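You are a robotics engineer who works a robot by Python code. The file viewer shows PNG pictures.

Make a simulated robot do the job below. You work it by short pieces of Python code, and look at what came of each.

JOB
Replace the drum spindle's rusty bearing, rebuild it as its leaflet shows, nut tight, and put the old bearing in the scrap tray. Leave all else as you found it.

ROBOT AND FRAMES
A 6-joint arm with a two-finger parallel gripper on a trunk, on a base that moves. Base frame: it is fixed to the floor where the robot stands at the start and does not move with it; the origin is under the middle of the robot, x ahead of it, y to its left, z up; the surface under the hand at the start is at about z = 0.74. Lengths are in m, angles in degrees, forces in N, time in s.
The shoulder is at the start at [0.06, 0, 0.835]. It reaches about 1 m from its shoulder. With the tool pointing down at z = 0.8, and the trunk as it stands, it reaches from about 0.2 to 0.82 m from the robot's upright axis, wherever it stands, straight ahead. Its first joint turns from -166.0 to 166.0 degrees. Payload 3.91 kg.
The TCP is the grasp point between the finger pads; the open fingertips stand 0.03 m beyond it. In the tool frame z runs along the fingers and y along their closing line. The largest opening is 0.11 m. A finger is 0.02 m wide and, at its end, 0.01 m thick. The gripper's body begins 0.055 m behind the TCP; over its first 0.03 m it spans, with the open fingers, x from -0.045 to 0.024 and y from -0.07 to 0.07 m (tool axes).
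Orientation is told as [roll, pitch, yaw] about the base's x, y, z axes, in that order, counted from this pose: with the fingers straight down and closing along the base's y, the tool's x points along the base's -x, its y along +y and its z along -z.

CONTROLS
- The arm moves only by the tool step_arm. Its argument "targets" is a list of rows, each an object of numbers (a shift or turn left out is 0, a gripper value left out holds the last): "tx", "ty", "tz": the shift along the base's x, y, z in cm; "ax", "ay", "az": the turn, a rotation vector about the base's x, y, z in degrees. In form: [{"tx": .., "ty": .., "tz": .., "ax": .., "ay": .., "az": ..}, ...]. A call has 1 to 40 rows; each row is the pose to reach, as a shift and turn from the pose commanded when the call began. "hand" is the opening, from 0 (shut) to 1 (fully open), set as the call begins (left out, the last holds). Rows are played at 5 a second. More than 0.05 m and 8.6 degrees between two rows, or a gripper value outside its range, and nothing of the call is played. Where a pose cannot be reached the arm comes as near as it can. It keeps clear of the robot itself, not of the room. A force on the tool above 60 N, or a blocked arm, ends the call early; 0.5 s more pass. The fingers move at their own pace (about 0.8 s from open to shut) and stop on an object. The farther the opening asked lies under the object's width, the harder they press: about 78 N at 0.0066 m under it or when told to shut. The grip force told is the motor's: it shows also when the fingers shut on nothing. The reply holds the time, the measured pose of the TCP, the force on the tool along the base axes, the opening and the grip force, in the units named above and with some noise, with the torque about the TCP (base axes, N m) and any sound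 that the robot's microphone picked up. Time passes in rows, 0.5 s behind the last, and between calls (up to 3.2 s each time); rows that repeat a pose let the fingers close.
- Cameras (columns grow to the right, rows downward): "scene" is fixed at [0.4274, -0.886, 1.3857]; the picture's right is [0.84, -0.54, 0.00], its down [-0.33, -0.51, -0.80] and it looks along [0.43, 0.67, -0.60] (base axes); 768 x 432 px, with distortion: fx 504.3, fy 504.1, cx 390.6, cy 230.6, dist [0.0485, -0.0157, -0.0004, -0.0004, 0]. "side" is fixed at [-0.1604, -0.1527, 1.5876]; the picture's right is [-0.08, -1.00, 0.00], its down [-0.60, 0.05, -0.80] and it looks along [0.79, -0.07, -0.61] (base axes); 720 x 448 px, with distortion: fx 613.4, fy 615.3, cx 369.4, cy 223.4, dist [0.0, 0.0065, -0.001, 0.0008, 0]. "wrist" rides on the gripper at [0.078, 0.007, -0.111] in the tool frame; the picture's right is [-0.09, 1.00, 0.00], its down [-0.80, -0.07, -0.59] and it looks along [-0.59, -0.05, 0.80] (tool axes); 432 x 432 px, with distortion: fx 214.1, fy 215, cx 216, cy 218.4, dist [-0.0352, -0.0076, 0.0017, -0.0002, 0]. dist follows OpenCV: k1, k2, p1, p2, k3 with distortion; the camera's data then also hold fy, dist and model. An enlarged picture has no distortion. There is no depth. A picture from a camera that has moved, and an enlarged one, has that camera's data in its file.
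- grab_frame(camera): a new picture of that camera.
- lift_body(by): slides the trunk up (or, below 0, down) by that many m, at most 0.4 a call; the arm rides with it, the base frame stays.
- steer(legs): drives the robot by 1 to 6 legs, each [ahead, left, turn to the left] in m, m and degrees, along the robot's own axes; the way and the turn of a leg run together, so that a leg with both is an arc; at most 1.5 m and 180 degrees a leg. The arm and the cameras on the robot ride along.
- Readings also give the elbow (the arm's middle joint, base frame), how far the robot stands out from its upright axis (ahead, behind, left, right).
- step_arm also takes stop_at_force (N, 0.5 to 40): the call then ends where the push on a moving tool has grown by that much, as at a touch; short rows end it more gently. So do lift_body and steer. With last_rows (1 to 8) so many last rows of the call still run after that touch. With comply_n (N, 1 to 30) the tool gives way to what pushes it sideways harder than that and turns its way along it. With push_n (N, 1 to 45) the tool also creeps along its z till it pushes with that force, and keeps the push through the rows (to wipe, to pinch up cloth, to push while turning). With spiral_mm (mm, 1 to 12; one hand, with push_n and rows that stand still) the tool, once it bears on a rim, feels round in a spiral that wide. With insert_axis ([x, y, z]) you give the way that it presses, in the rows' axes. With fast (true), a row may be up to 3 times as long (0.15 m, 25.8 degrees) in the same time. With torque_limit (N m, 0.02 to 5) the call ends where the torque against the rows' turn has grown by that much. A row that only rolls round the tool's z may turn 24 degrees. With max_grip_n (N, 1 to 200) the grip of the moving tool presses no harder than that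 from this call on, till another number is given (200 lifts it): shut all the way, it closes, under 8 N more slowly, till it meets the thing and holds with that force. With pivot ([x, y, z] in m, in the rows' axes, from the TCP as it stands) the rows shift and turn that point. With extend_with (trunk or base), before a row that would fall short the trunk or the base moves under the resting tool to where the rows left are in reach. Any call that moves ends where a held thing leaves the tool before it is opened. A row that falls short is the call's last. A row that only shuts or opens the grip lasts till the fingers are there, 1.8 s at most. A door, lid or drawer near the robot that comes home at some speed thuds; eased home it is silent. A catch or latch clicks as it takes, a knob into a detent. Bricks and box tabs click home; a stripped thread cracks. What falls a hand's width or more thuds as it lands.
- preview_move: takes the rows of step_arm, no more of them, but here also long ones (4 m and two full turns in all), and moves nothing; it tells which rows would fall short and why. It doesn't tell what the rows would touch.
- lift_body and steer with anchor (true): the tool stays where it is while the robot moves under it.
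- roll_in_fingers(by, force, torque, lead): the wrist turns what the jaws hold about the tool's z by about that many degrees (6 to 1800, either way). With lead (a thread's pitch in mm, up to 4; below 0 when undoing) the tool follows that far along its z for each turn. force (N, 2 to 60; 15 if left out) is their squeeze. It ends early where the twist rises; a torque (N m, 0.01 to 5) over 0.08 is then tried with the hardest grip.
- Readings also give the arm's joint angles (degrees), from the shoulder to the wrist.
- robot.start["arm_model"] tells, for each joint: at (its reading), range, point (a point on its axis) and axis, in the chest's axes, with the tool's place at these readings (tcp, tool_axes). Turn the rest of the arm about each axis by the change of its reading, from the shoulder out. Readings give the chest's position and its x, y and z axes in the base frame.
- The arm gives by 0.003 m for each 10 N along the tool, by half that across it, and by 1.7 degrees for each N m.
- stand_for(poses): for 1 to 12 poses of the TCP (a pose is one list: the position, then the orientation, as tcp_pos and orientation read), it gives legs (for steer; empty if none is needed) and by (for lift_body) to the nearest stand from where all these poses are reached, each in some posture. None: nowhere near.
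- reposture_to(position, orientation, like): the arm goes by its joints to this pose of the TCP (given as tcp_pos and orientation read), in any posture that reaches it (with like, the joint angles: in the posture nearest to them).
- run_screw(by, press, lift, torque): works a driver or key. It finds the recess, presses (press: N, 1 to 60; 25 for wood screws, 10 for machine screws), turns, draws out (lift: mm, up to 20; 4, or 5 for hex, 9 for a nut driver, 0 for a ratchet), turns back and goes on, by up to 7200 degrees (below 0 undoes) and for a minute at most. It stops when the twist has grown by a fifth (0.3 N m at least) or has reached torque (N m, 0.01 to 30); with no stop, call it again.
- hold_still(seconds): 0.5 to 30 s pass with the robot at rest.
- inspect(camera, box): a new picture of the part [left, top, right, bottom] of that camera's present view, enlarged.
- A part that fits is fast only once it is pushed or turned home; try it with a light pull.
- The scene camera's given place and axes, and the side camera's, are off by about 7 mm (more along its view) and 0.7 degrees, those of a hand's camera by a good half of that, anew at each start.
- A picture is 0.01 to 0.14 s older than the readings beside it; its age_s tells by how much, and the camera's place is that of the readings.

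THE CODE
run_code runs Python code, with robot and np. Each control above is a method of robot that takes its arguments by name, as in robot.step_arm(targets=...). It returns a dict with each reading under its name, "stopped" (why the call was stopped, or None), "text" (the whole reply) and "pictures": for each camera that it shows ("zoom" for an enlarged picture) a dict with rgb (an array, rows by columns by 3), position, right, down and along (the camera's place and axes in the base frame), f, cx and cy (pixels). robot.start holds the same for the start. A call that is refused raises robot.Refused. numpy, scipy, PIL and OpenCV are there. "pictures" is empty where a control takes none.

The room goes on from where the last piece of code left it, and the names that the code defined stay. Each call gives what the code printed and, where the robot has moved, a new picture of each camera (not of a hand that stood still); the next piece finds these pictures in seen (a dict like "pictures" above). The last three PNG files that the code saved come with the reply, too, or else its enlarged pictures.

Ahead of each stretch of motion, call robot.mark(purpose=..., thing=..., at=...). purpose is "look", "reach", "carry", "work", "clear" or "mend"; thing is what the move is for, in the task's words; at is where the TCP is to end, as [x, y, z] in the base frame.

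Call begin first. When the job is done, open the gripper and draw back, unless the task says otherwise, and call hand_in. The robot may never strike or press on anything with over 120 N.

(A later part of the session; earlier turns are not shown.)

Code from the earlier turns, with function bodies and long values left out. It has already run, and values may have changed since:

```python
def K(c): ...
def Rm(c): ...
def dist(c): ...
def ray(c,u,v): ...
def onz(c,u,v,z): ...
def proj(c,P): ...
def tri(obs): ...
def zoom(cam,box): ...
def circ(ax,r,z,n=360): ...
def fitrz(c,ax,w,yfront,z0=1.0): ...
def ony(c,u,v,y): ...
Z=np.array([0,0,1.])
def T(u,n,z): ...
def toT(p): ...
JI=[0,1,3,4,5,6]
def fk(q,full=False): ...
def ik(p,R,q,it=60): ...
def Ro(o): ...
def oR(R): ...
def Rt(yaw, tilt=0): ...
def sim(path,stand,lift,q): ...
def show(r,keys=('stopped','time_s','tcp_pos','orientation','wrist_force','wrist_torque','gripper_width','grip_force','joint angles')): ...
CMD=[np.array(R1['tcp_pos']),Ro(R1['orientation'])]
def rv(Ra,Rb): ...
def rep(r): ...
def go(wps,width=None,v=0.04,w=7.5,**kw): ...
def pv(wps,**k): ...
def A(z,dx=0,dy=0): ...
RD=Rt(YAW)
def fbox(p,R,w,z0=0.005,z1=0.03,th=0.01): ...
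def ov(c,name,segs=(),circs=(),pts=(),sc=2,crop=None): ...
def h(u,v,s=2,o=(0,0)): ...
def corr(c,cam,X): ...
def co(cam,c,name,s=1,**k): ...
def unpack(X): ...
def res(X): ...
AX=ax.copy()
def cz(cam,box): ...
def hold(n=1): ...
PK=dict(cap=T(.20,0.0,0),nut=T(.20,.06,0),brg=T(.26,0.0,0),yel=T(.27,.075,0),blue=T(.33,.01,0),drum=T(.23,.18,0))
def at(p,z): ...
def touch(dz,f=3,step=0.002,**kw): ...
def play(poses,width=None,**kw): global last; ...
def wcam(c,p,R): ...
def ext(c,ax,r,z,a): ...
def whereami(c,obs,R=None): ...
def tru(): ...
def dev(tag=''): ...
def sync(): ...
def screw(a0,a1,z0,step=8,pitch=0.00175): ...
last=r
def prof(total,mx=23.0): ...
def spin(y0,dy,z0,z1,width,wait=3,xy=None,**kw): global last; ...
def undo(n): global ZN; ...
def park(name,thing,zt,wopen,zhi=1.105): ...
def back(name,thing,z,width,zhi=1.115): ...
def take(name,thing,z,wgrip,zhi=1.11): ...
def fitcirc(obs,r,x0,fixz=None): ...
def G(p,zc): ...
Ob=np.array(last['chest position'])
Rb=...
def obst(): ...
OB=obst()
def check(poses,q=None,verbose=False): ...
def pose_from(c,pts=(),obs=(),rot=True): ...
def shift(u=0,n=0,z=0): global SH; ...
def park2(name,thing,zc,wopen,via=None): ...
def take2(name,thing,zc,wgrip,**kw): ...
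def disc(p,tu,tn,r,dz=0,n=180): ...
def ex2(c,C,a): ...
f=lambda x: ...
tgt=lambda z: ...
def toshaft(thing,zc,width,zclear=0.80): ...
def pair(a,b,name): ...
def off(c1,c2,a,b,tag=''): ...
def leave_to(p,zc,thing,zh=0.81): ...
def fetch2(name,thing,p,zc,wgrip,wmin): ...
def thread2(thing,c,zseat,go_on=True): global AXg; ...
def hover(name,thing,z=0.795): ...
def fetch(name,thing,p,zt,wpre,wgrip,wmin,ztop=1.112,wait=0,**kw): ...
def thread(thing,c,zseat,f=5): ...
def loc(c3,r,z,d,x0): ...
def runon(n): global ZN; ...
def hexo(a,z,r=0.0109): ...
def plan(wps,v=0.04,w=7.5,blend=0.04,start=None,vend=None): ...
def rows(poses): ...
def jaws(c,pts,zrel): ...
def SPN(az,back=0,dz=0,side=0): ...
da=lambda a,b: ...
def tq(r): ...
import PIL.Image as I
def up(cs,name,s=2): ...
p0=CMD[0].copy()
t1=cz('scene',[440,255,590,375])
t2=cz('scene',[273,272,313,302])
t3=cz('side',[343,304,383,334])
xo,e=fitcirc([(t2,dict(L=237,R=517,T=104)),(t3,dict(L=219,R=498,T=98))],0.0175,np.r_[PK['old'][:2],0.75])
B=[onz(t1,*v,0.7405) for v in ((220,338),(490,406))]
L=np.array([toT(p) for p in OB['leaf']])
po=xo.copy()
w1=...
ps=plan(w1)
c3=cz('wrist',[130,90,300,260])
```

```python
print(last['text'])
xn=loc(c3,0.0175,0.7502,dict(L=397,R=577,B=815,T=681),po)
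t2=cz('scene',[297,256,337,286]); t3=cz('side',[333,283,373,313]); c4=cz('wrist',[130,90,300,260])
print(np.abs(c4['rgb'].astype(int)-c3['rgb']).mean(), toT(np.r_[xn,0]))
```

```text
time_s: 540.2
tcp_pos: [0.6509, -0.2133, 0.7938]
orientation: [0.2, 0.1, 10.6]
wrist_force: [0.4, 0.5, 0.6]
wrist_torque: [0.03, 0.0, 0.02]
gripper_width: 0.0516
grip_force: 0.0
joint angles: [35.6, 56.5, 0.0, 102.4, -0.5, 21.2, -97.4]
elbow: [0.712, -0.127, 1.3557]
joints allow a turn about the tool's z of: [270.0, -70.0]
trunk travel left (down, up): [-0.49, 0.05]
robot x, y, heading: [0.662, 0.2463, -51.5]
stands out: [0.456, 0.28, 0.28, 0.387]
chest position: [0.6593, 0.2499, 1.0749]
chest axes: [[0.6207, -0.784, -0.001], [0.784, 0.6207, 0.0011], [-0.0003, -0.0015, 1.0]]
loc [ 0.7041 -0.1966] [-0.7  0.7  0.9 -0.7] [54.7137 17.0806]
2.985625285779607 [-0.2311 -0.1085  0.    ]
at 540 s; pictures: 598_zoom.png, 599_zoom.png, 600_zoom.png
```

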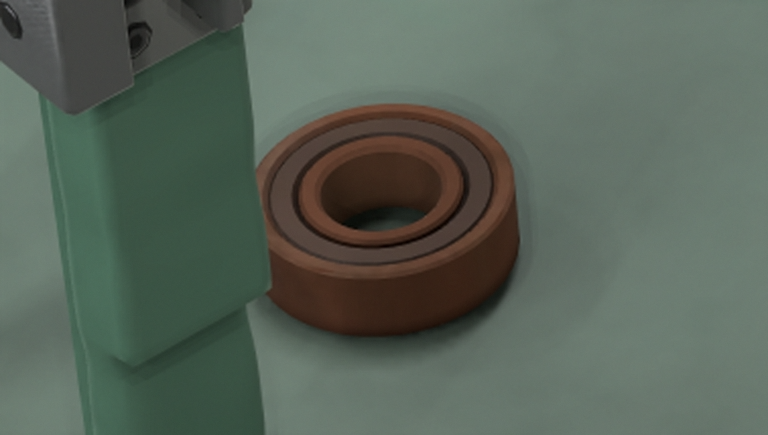

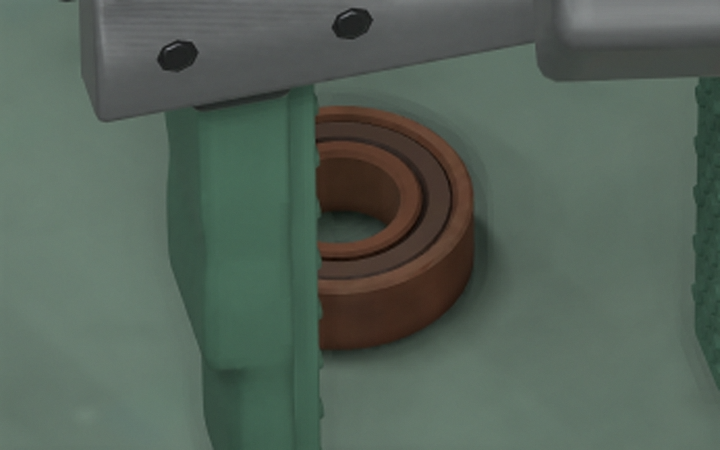

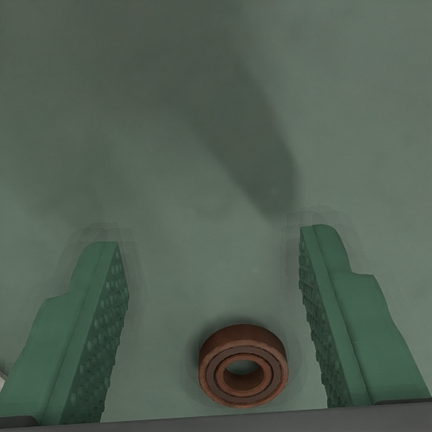

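```python
x2,e=fitcirc([(t2,dict(R=515,T=103,B=279)),(t3,dict(R=473,T=105,B=293))],0.0175,np.r_[xn,0.75]); print(x2,e)
pn=np.r_[xn+np.array([0.0003,0]),0]
ps=plan([(at(pn,0.791),RD,0.025),(at(pn,0.776),RD,0.008),(at(pn,0.7712),RD,0.005)]); print(len(ps)); q=check(ps)
for p,R in ps: print(np.round(p,4))
pt=T(-0.21,0.263,0)
w2=[(at(pn,0.80),RD,0.02),(T(-0.228,-0.10,0.99),RD),(T(-0.222,0.01,1.085),RD),(T(-0.212,0.21,1.085),RD),(at(pt,1.0),RD),(at(pt,0.83),RD),(at(pt,0.784),RD,0.015)]
ps2=plan(w2,start=(at(pn,0.771),RD)); print(len(ps2)); check(ps2,q)
print(min(np.linalg.norm(OB['leaf']-(p-Z*0.03),axis=1).min() for p,R in ps2))
print(robot.preview_move(targets=rows(ps+ps2))['text'])
```

```text
[ 0.7073 -0.196   0.7498] [ 0.4 -0.2 -0.7  0.4  0.2  0.7]
7
{'arm-shaft': 0.139, 'hand-shaft': 0.21, 'arm-drum': 0.09, 'hand-drum': 0.16, 'arm-leaf': 0.097, 'hand-leaf': 0.036, 'arm-cap': 0.139, 'hand-cap': 0.261, 'arm-strut': 0.104, 'hand-strut': 0.053, 'arm-table': 0.1, 'hand-table': 0.085} 
   q end [ 28.  59. 105.   0.  16. -91.] min [ 28.  57. 103.   0.  16. -98.] max [ 35.  59. 105.   0.  21. -91.] maxstep 3.0
[ 0.6565 -0.2114  0.7927]
[ 0.6763 -0.2053  0.792 ]
[ 0.6965 -0.199   0.7904]
[ 0.7043 -0.1966  0.785 ]
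[ 0.7044 -0.1966  0.7777]
[ 0.7044 -0.1966  0.7727]
[ 0.7044 -0.1966  0.7712]
27
{'arm-shaft': 0.05, 'hand-shaft': 0.159, 'arm-drum': 0.055, 'hand-drum': 0.148, 'arm-leaf': 0.046, 'hand-leaf': 0.039, 'arm-cap': 0.046, 'hand-cap': 0.156, 'arm-strut': 0.097, 'hand-strut': 0.056, 'arm-table': 0.106, 'hand-table': 0.091} 
   q end [ 12.  81.  35.   0.  64. -75.] min [ 12.  29.  34.   0.  16. -91.] max [ 28.  81. 107.   0.  84. -75.] maxstep 8.4
0.051063370394374225
every row is in reach
at 540 s; pictures: scene, wrist, side
```

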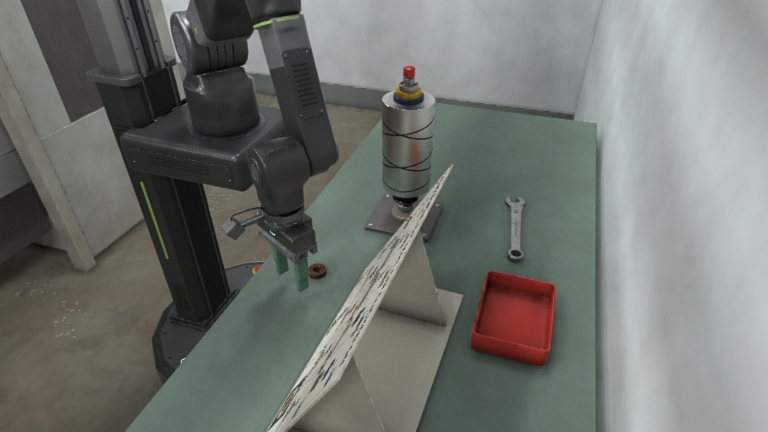

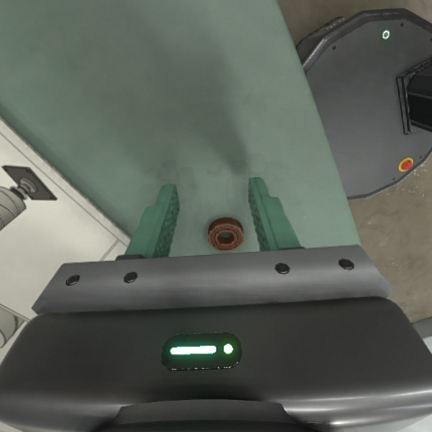

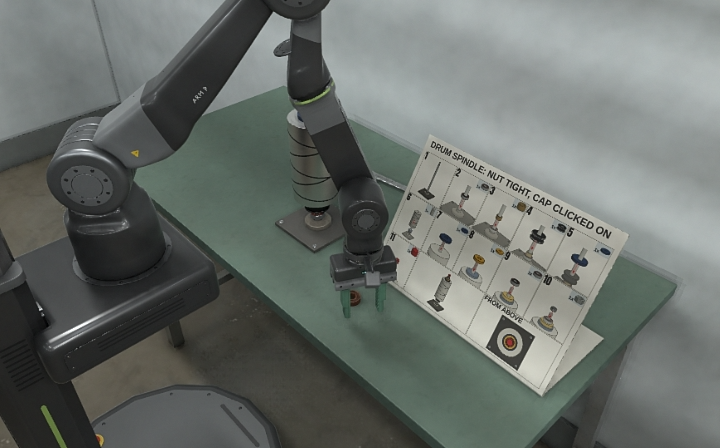

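```python
robot.mark(purpose='reach',thing='old bearing',at=at(pn,0.7705).tolist())
r=go([(at(pn,0.791),RD,0.025),(at(pn,0.776),RD,0.008),(at(pn,0.7705),RD,0.005)])
c5=cz('wrist',[130,110,300,280])
if not r['stopped'] and np.abs(r['wrist_force']).max()<5:
    r=play(hold(3),width=0.030)
c6=cz('wrist',[130,110,300,280])
```

```text
t=541.9 p=[0.7049, -0.1965, 0.7701] o=[0.2, 0.2, 10.6] F=[1.1, 0.0, -0.1] M=[0.0, 0.0, -0.02] w=0.0516 g=0.2 err(mm)=[ 0.5  0.1 -0.4]  
t=543.3 p=[0.7051, -0.1966, 0.7706] o=[0.4, 0.1, 10.7] F=[-0.4, -0.1, 0.7] M=[0.01, 0.01, 0.0] w=0.0333 g=38.2 err(mm)=[ 0.7 -0.   0.1]  {'mean force': [-0.09, 0.29, -0.11]}
at 543 s; pictures: scene, wrist, side, 604_zoom.png, 606_zoom.png
```

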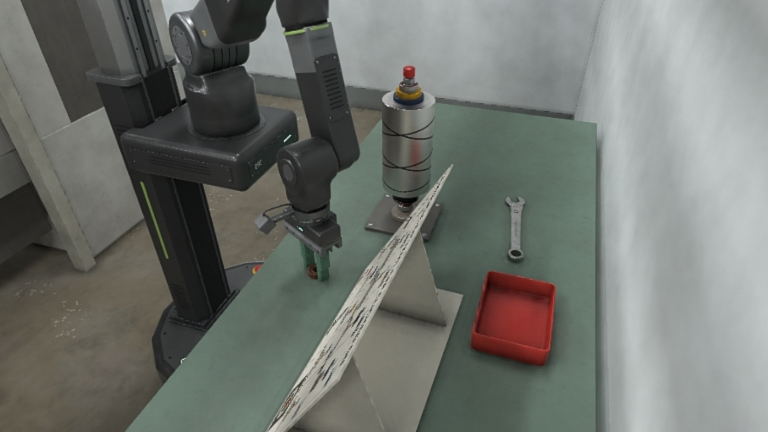

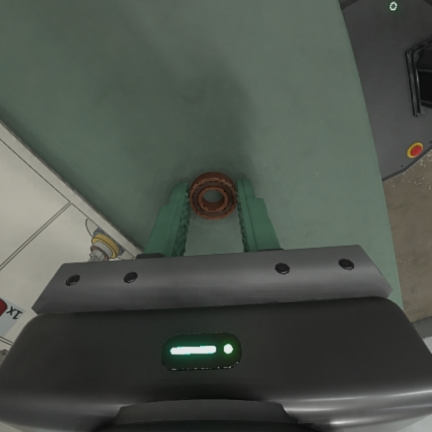

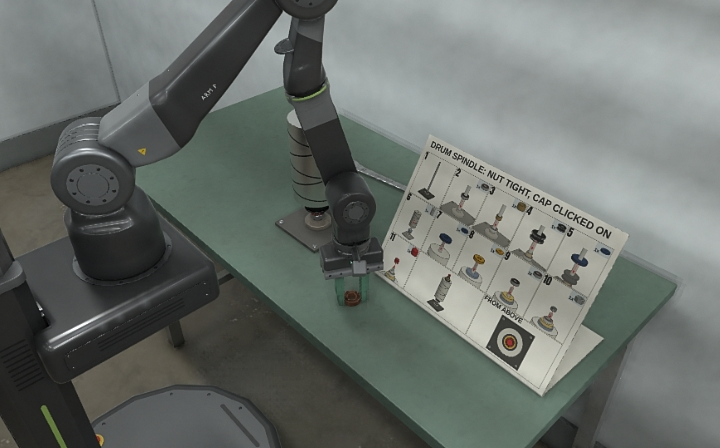

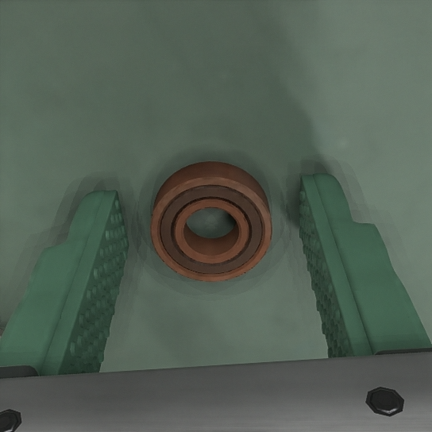

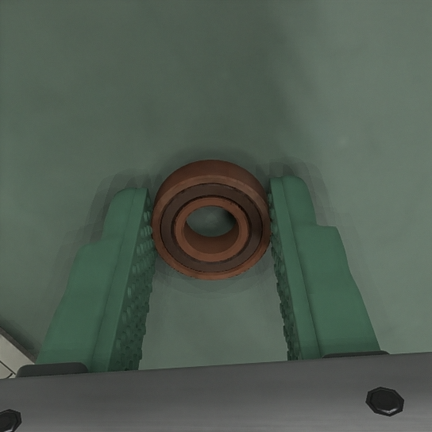

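```python
robot.mark(purpose='carry',thing='old bearing',at=at(pt,0.775).tolist())
w2=[(at(pn,0.80),RD,0.02),(T(-0.228,-0.10,0.99),RD),(T(-0.222,0.01,1.09),RD),(T(-0.212,0.21,1.09),RD),(at(pt,1.0),RD),(at(pt,0.86),RD),(at(pt,0.82),RD,0.025)]
r=go(w2); dev()
a=cz('side',[300,20,520,200])
```

```text
t=548.8 p=[0.9545, -0.4709, 0.8188] o=[0.2, 0.1, 10.7] F=[0.0, 0.3, -0.8] M=[0.01, 0.02, -0.01] w=0.0333 g=38.4 err(mm)=[ 0.2  1.1 -1.2]  
 true [ 0.955  -0.4701  0.8178] true-cmd mm [ 0.7   1.92 -2.18] deg [0.39 0.23 0.09]
at 549 s; pictures: scene, wrist, side, 610_zoom.png
```

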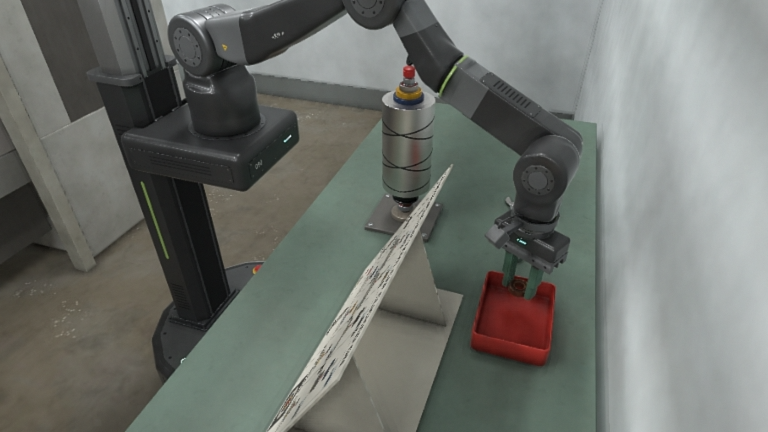

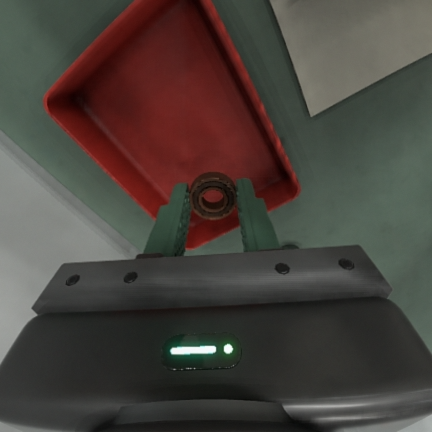

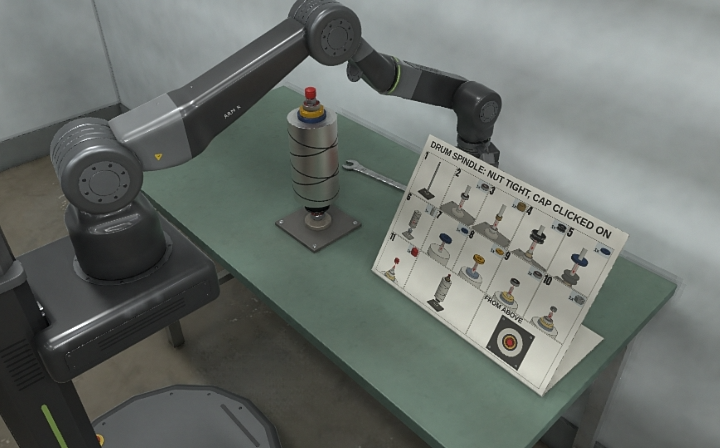

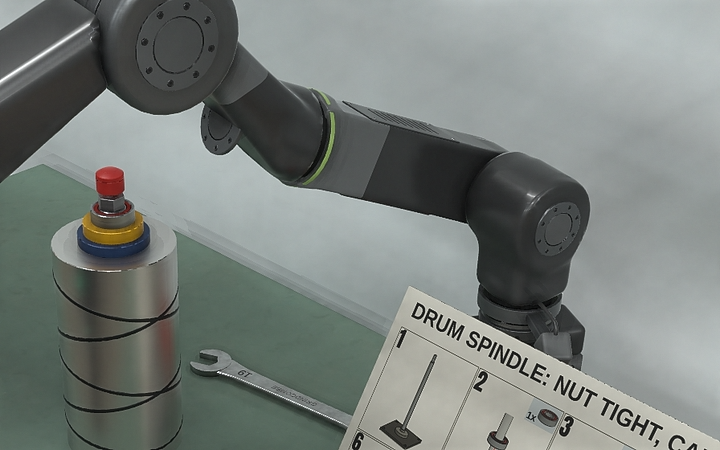

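```python
s=cz('scene',[340,0,540,150]); w=cz('wrist',[30,0,330,300])
cw=wcam(w,*CMD)
```

```text
at 549 s; pictures: 612_zoom.png, 613_zoom.png
```

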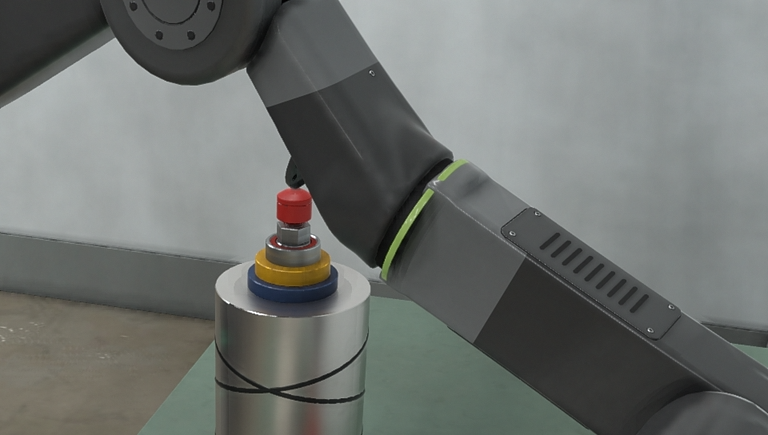

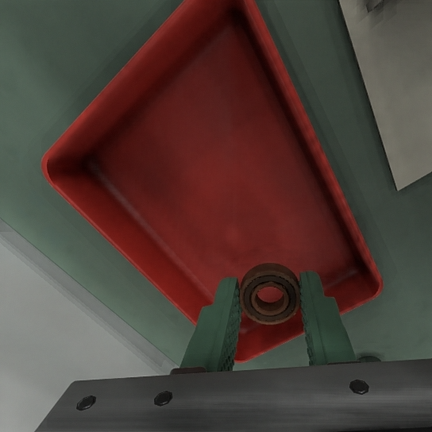

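```python
Pk,e=tri([(a,219,129),(s,303,168)]); print(Pk,e,toT(Pk))
Pk2,e=tri([(a,219,155),(s,296,188)]); print(Pk2,e,toT(Pk2))
print([np.round(toT(onz(cw,*v,0.776)),3) for v in ((38,163),(386,288),(238,364))])
q=np.array(last['joint angles'])[JI]
def fore(q):
    _,_,pts,axs=fk(q,True); W=pts@Rb.T+Ob; aw=axs@Rb.T
    x=aw[3]; y=aw[2]; return W[3],np.c_[x,y,np.cross(x,y)]
o0,R0=fore(q)
for z in (0.80,0.775,0.772):
    q2,_,_=ik(Rb.T@(at(pt,z)-Ob),Rb.T@RD,q); o1,R1=fore(q2); P1=o1+R1@np.linalg.solve(R0,Pk2-o0); print(z,toT(P1))
```

```text
[ 0.8997 -0.218   1.1243] [0.003466415876899967, 0.0034664158769000908] [-0.0926  0.0312  1.1243]
[ 0.8948 -0.2171  1.1103] [0.00020703189181814656, 0.00020703189181807798] [-0.0958  0.0274  1.1103]
[array([-0.325,  0.322,  0.776]), array([-0.164,  0.205,  0.776]), array([-0.163,  0.325,  0.776])]
0.8 [-0.0978  0.0295  1.0943]
0.775 [-0.0983  0.0318  1.0756]
0.772 [-0.0984  0.032   1.0733]
at 549 s; pictures: none, as the robot has not moved
```

```python
r=go([(at(pt,0.784),RD,0.015)])
if not r['stopped'] and np.abs(r['wrist_force']).max()<4:
    r=touch(-0.014,f=2.5,step=0.002)
w=cz('wrist',[130,110,300,280]); s=cz('scene',[450,255,590,375])
```

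```text
t=550.0 p=[0.9546, -0.4718, 0.785] o=[0.3, 0.0, 10.8] F=[0.7, 0.6, -0.5] M=[-0.03, -0.03, 0.0] w=0.0333 g=38.2 err(mm)=[0.3 0.2 1. ]  
t=551.9 p=[0.9553, -0.4717, 0.7753] o=[0.3, 0.1, 10.7] F=[0.5, -0.6, 0.0] M=[0.01, 0.04, 0.01] w=0.0333 g=38.3 err(mm)=[ 1.   0.3 -0. ] STOP:stopped in row 7: the force on the tool changed by as much as was asked; the commanded pose now lies on the row's line, as far along as the tool got
at 552 s; pictures: scene, wrist, side, 616_zoom.png, 617_zoom.png
```

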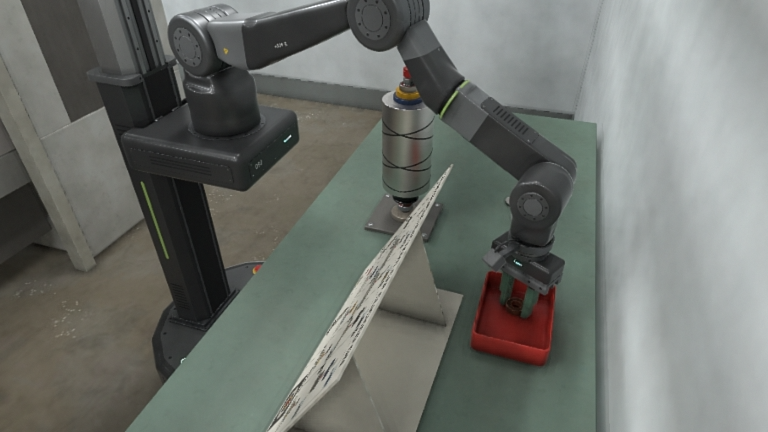

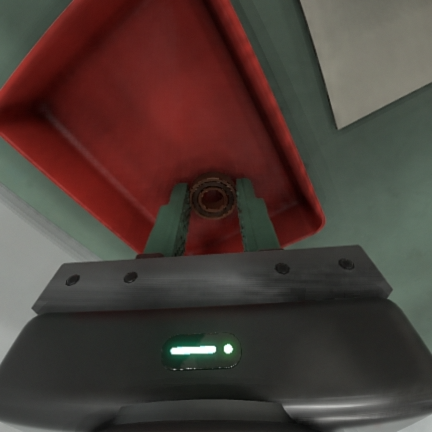

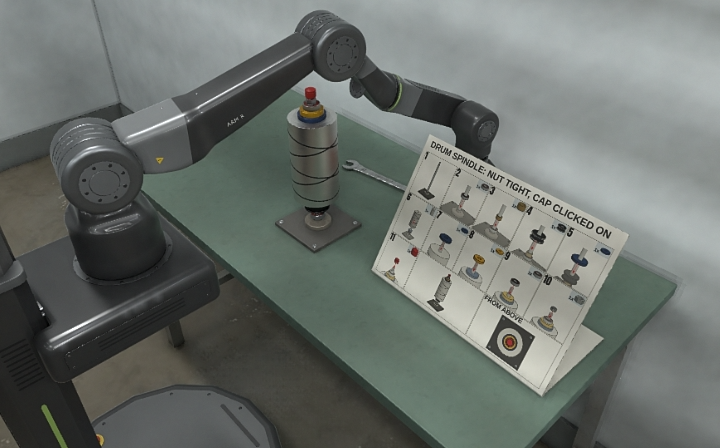

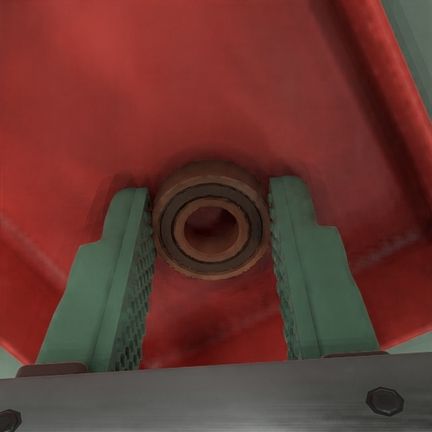

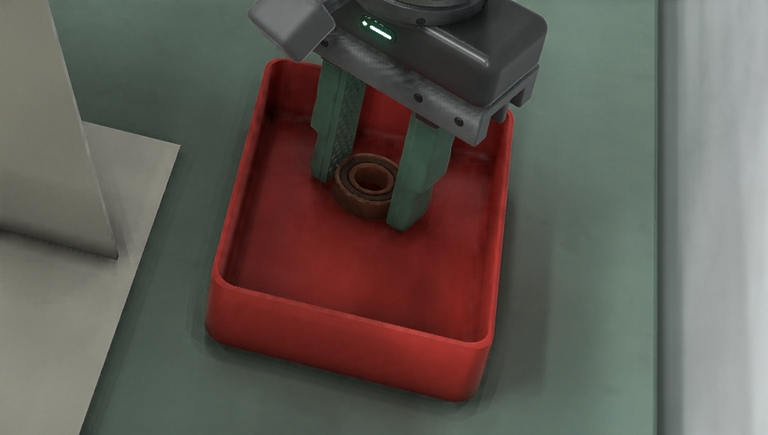

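```python
pe=T(-0.2,0.2,1.13)
robot.mark(purpose='clear',thing='old bearing',at=pe.tolist())
r=play(hold(2),width=0.049)
ps=plan([(at(pt,0.82),RD,0.025),(at(pt,1.02),RD),(pe,RD)]); check(ps)
r=play(ps)
f1=cz('side',[255,80,375,260]); f2=cz('scene',[340,55,590,375]); f3=cz('wrist',[120,40,330,250])
```

```text
t=552.9 p=[0.9558, -0.472, 0.7745] o=[0.3, 0.0, 10.6] F=[0.3, 0.1, -0.2] M=[-0.02, 0.0, -0.02] w=0.0485 g=0.2 err(mm)=[ 1.5  0.  -0.8]  {'mean force': [0.41, -0.1, -0.27]}
{'arm-shaft': 0.05, 'hand-shaft': 0.226, 'arm-drum': 0.054, 'hand-drum': 0.202, 'arm-leaf': 0.046, 'hand-leaf': 0.053, 'arm-cap': 0.045, 'hand-cap': 0.222, 'arm-strut': 0.097, 'hand-strut': 0.061, 'arm-table': 0.112, 'hand-table': 0.097} 
   q end [ 13.  50.  41.   0.  89. -75.] min [ 12.  50.  33.   0.  64. -75.] max [ 13.  81.  41.   0.  89. -75.] maxstep 4.3
t=555.8 p=[0.922, -0.4158, 1.1314] o=[0.3, 0.1, 10.7] F=[0.7, 0.5, 0.0] M=[-0.01, 0.01, 0.0] w=0.0485 g=0.1 err(mm)=[-0.4  1.   1.4]
at 556 s; pictures: scene, wrist, side, 621_zoom.png, 622_zoom.png, 623_zoom.png
```

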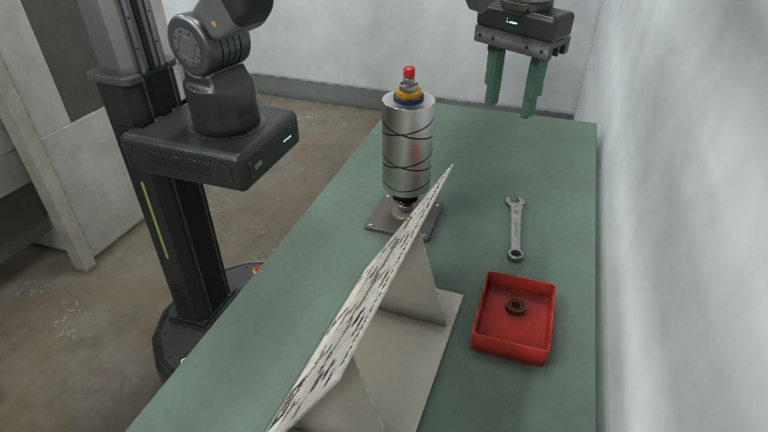

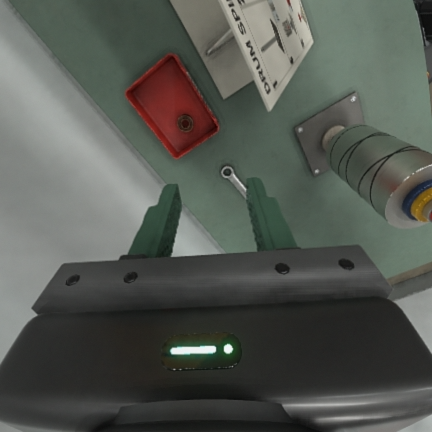

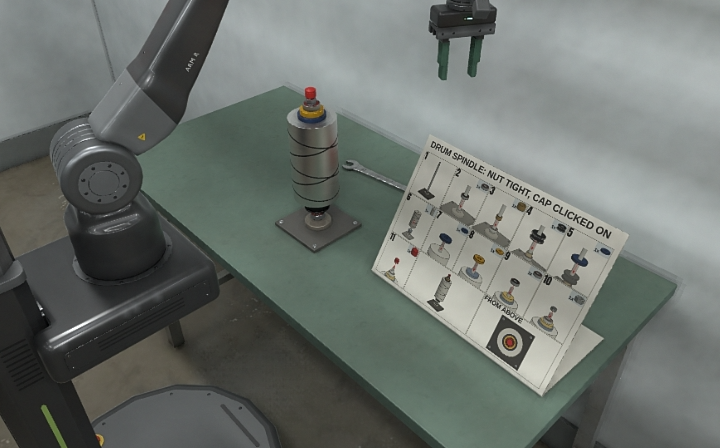

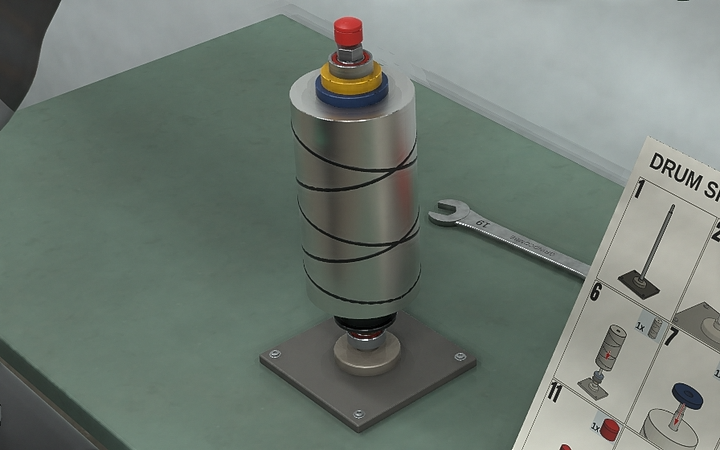

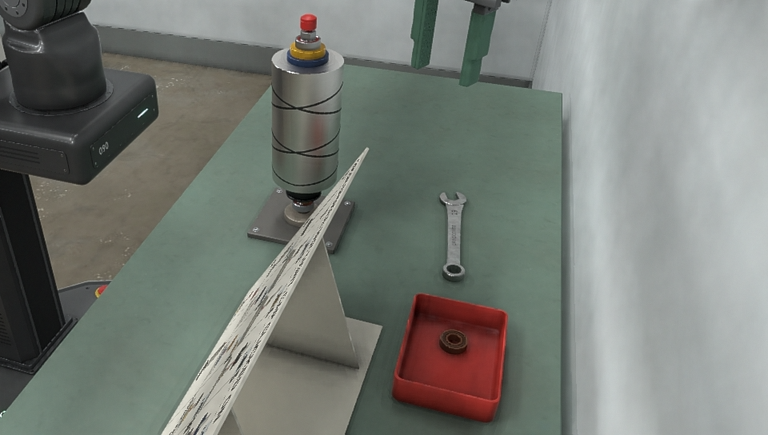

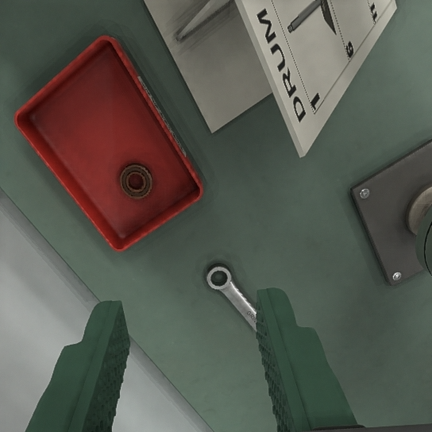

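```python
S0=robot.start['pictures']
im=[np.concatenate([S0[k]['rgb'],seen[k]['rgb']],1) for k in ('scene','side')]
W=max(i.shape[1] for i in im)
I.fromarray(np.concatenate([np.pad(i,((0,0),(0,W-i.shape[1]),(0,0))) for i in im],0)).save('a.png')
l=cz('side',[365,125,635,400]); I.fromarray(l['rgb']).resize((1440,int(1440*l['rgb'].shape[0]/l['rgb'].shape[1])),I.LANCZOS).save('b.png')
a=cz('side',[285,80,340,135]); b=cz('side',[290,190,345,240]); pair(a,b,'c.png')
```

```text
at 556 s; pictures: a.png, b.png, c.png
```

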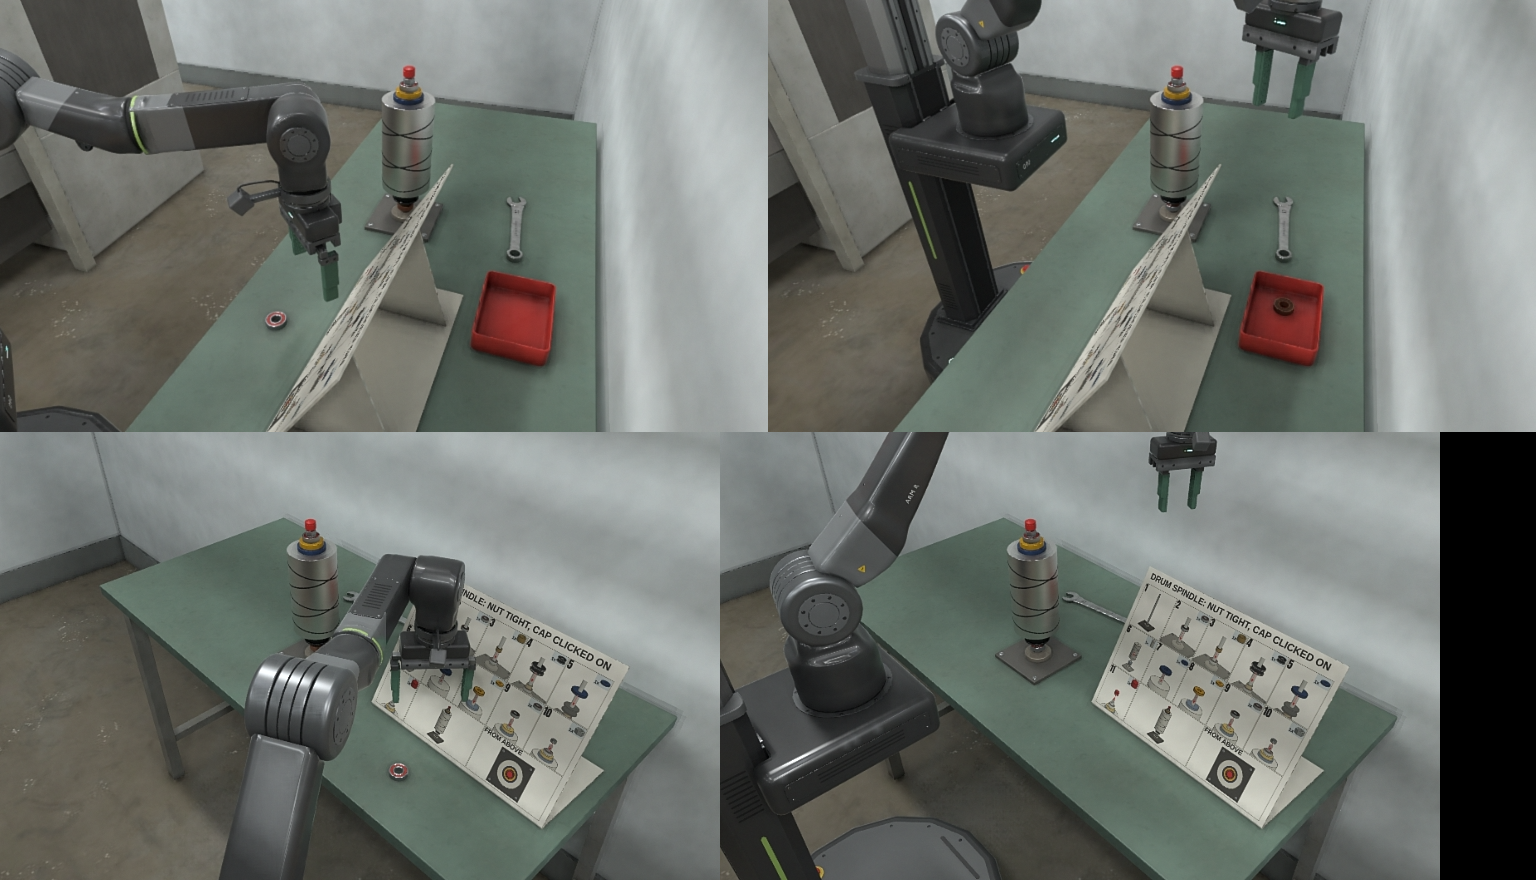

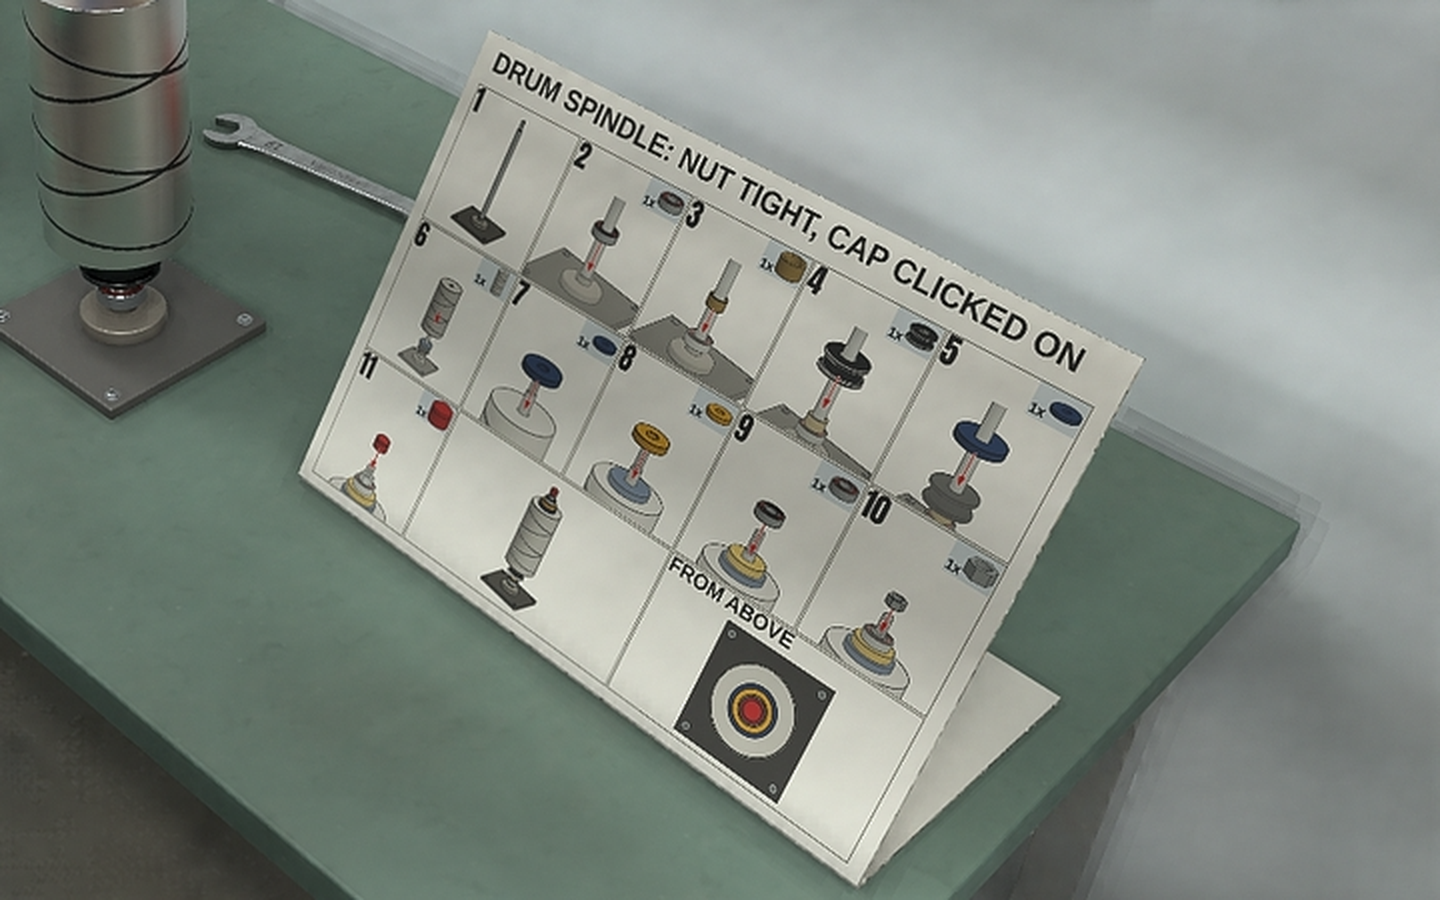

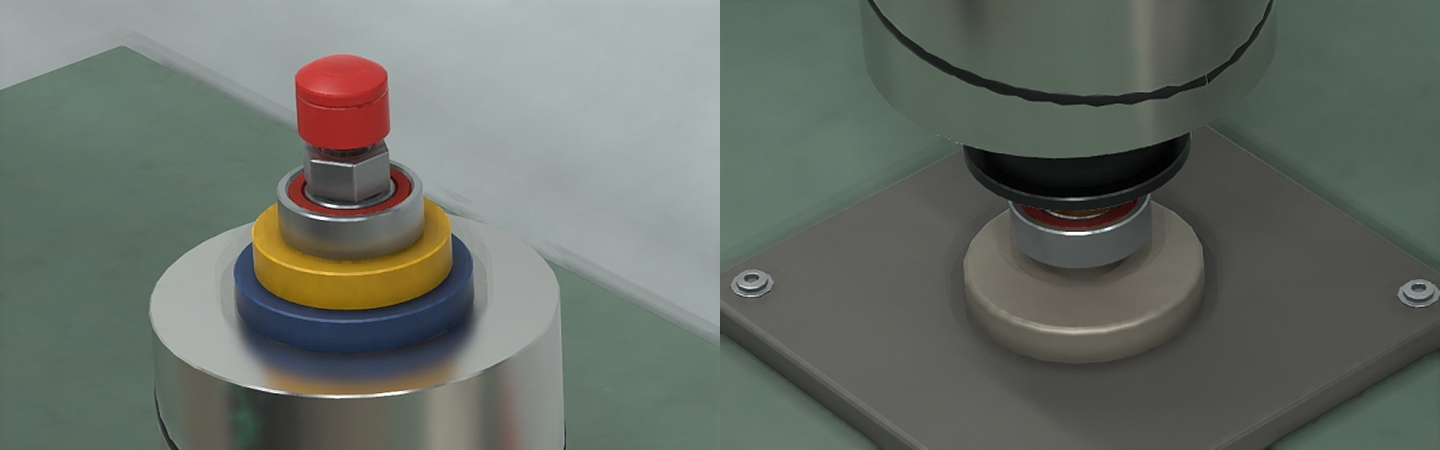

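Request:
hand_in()

```text
Handed in.
```

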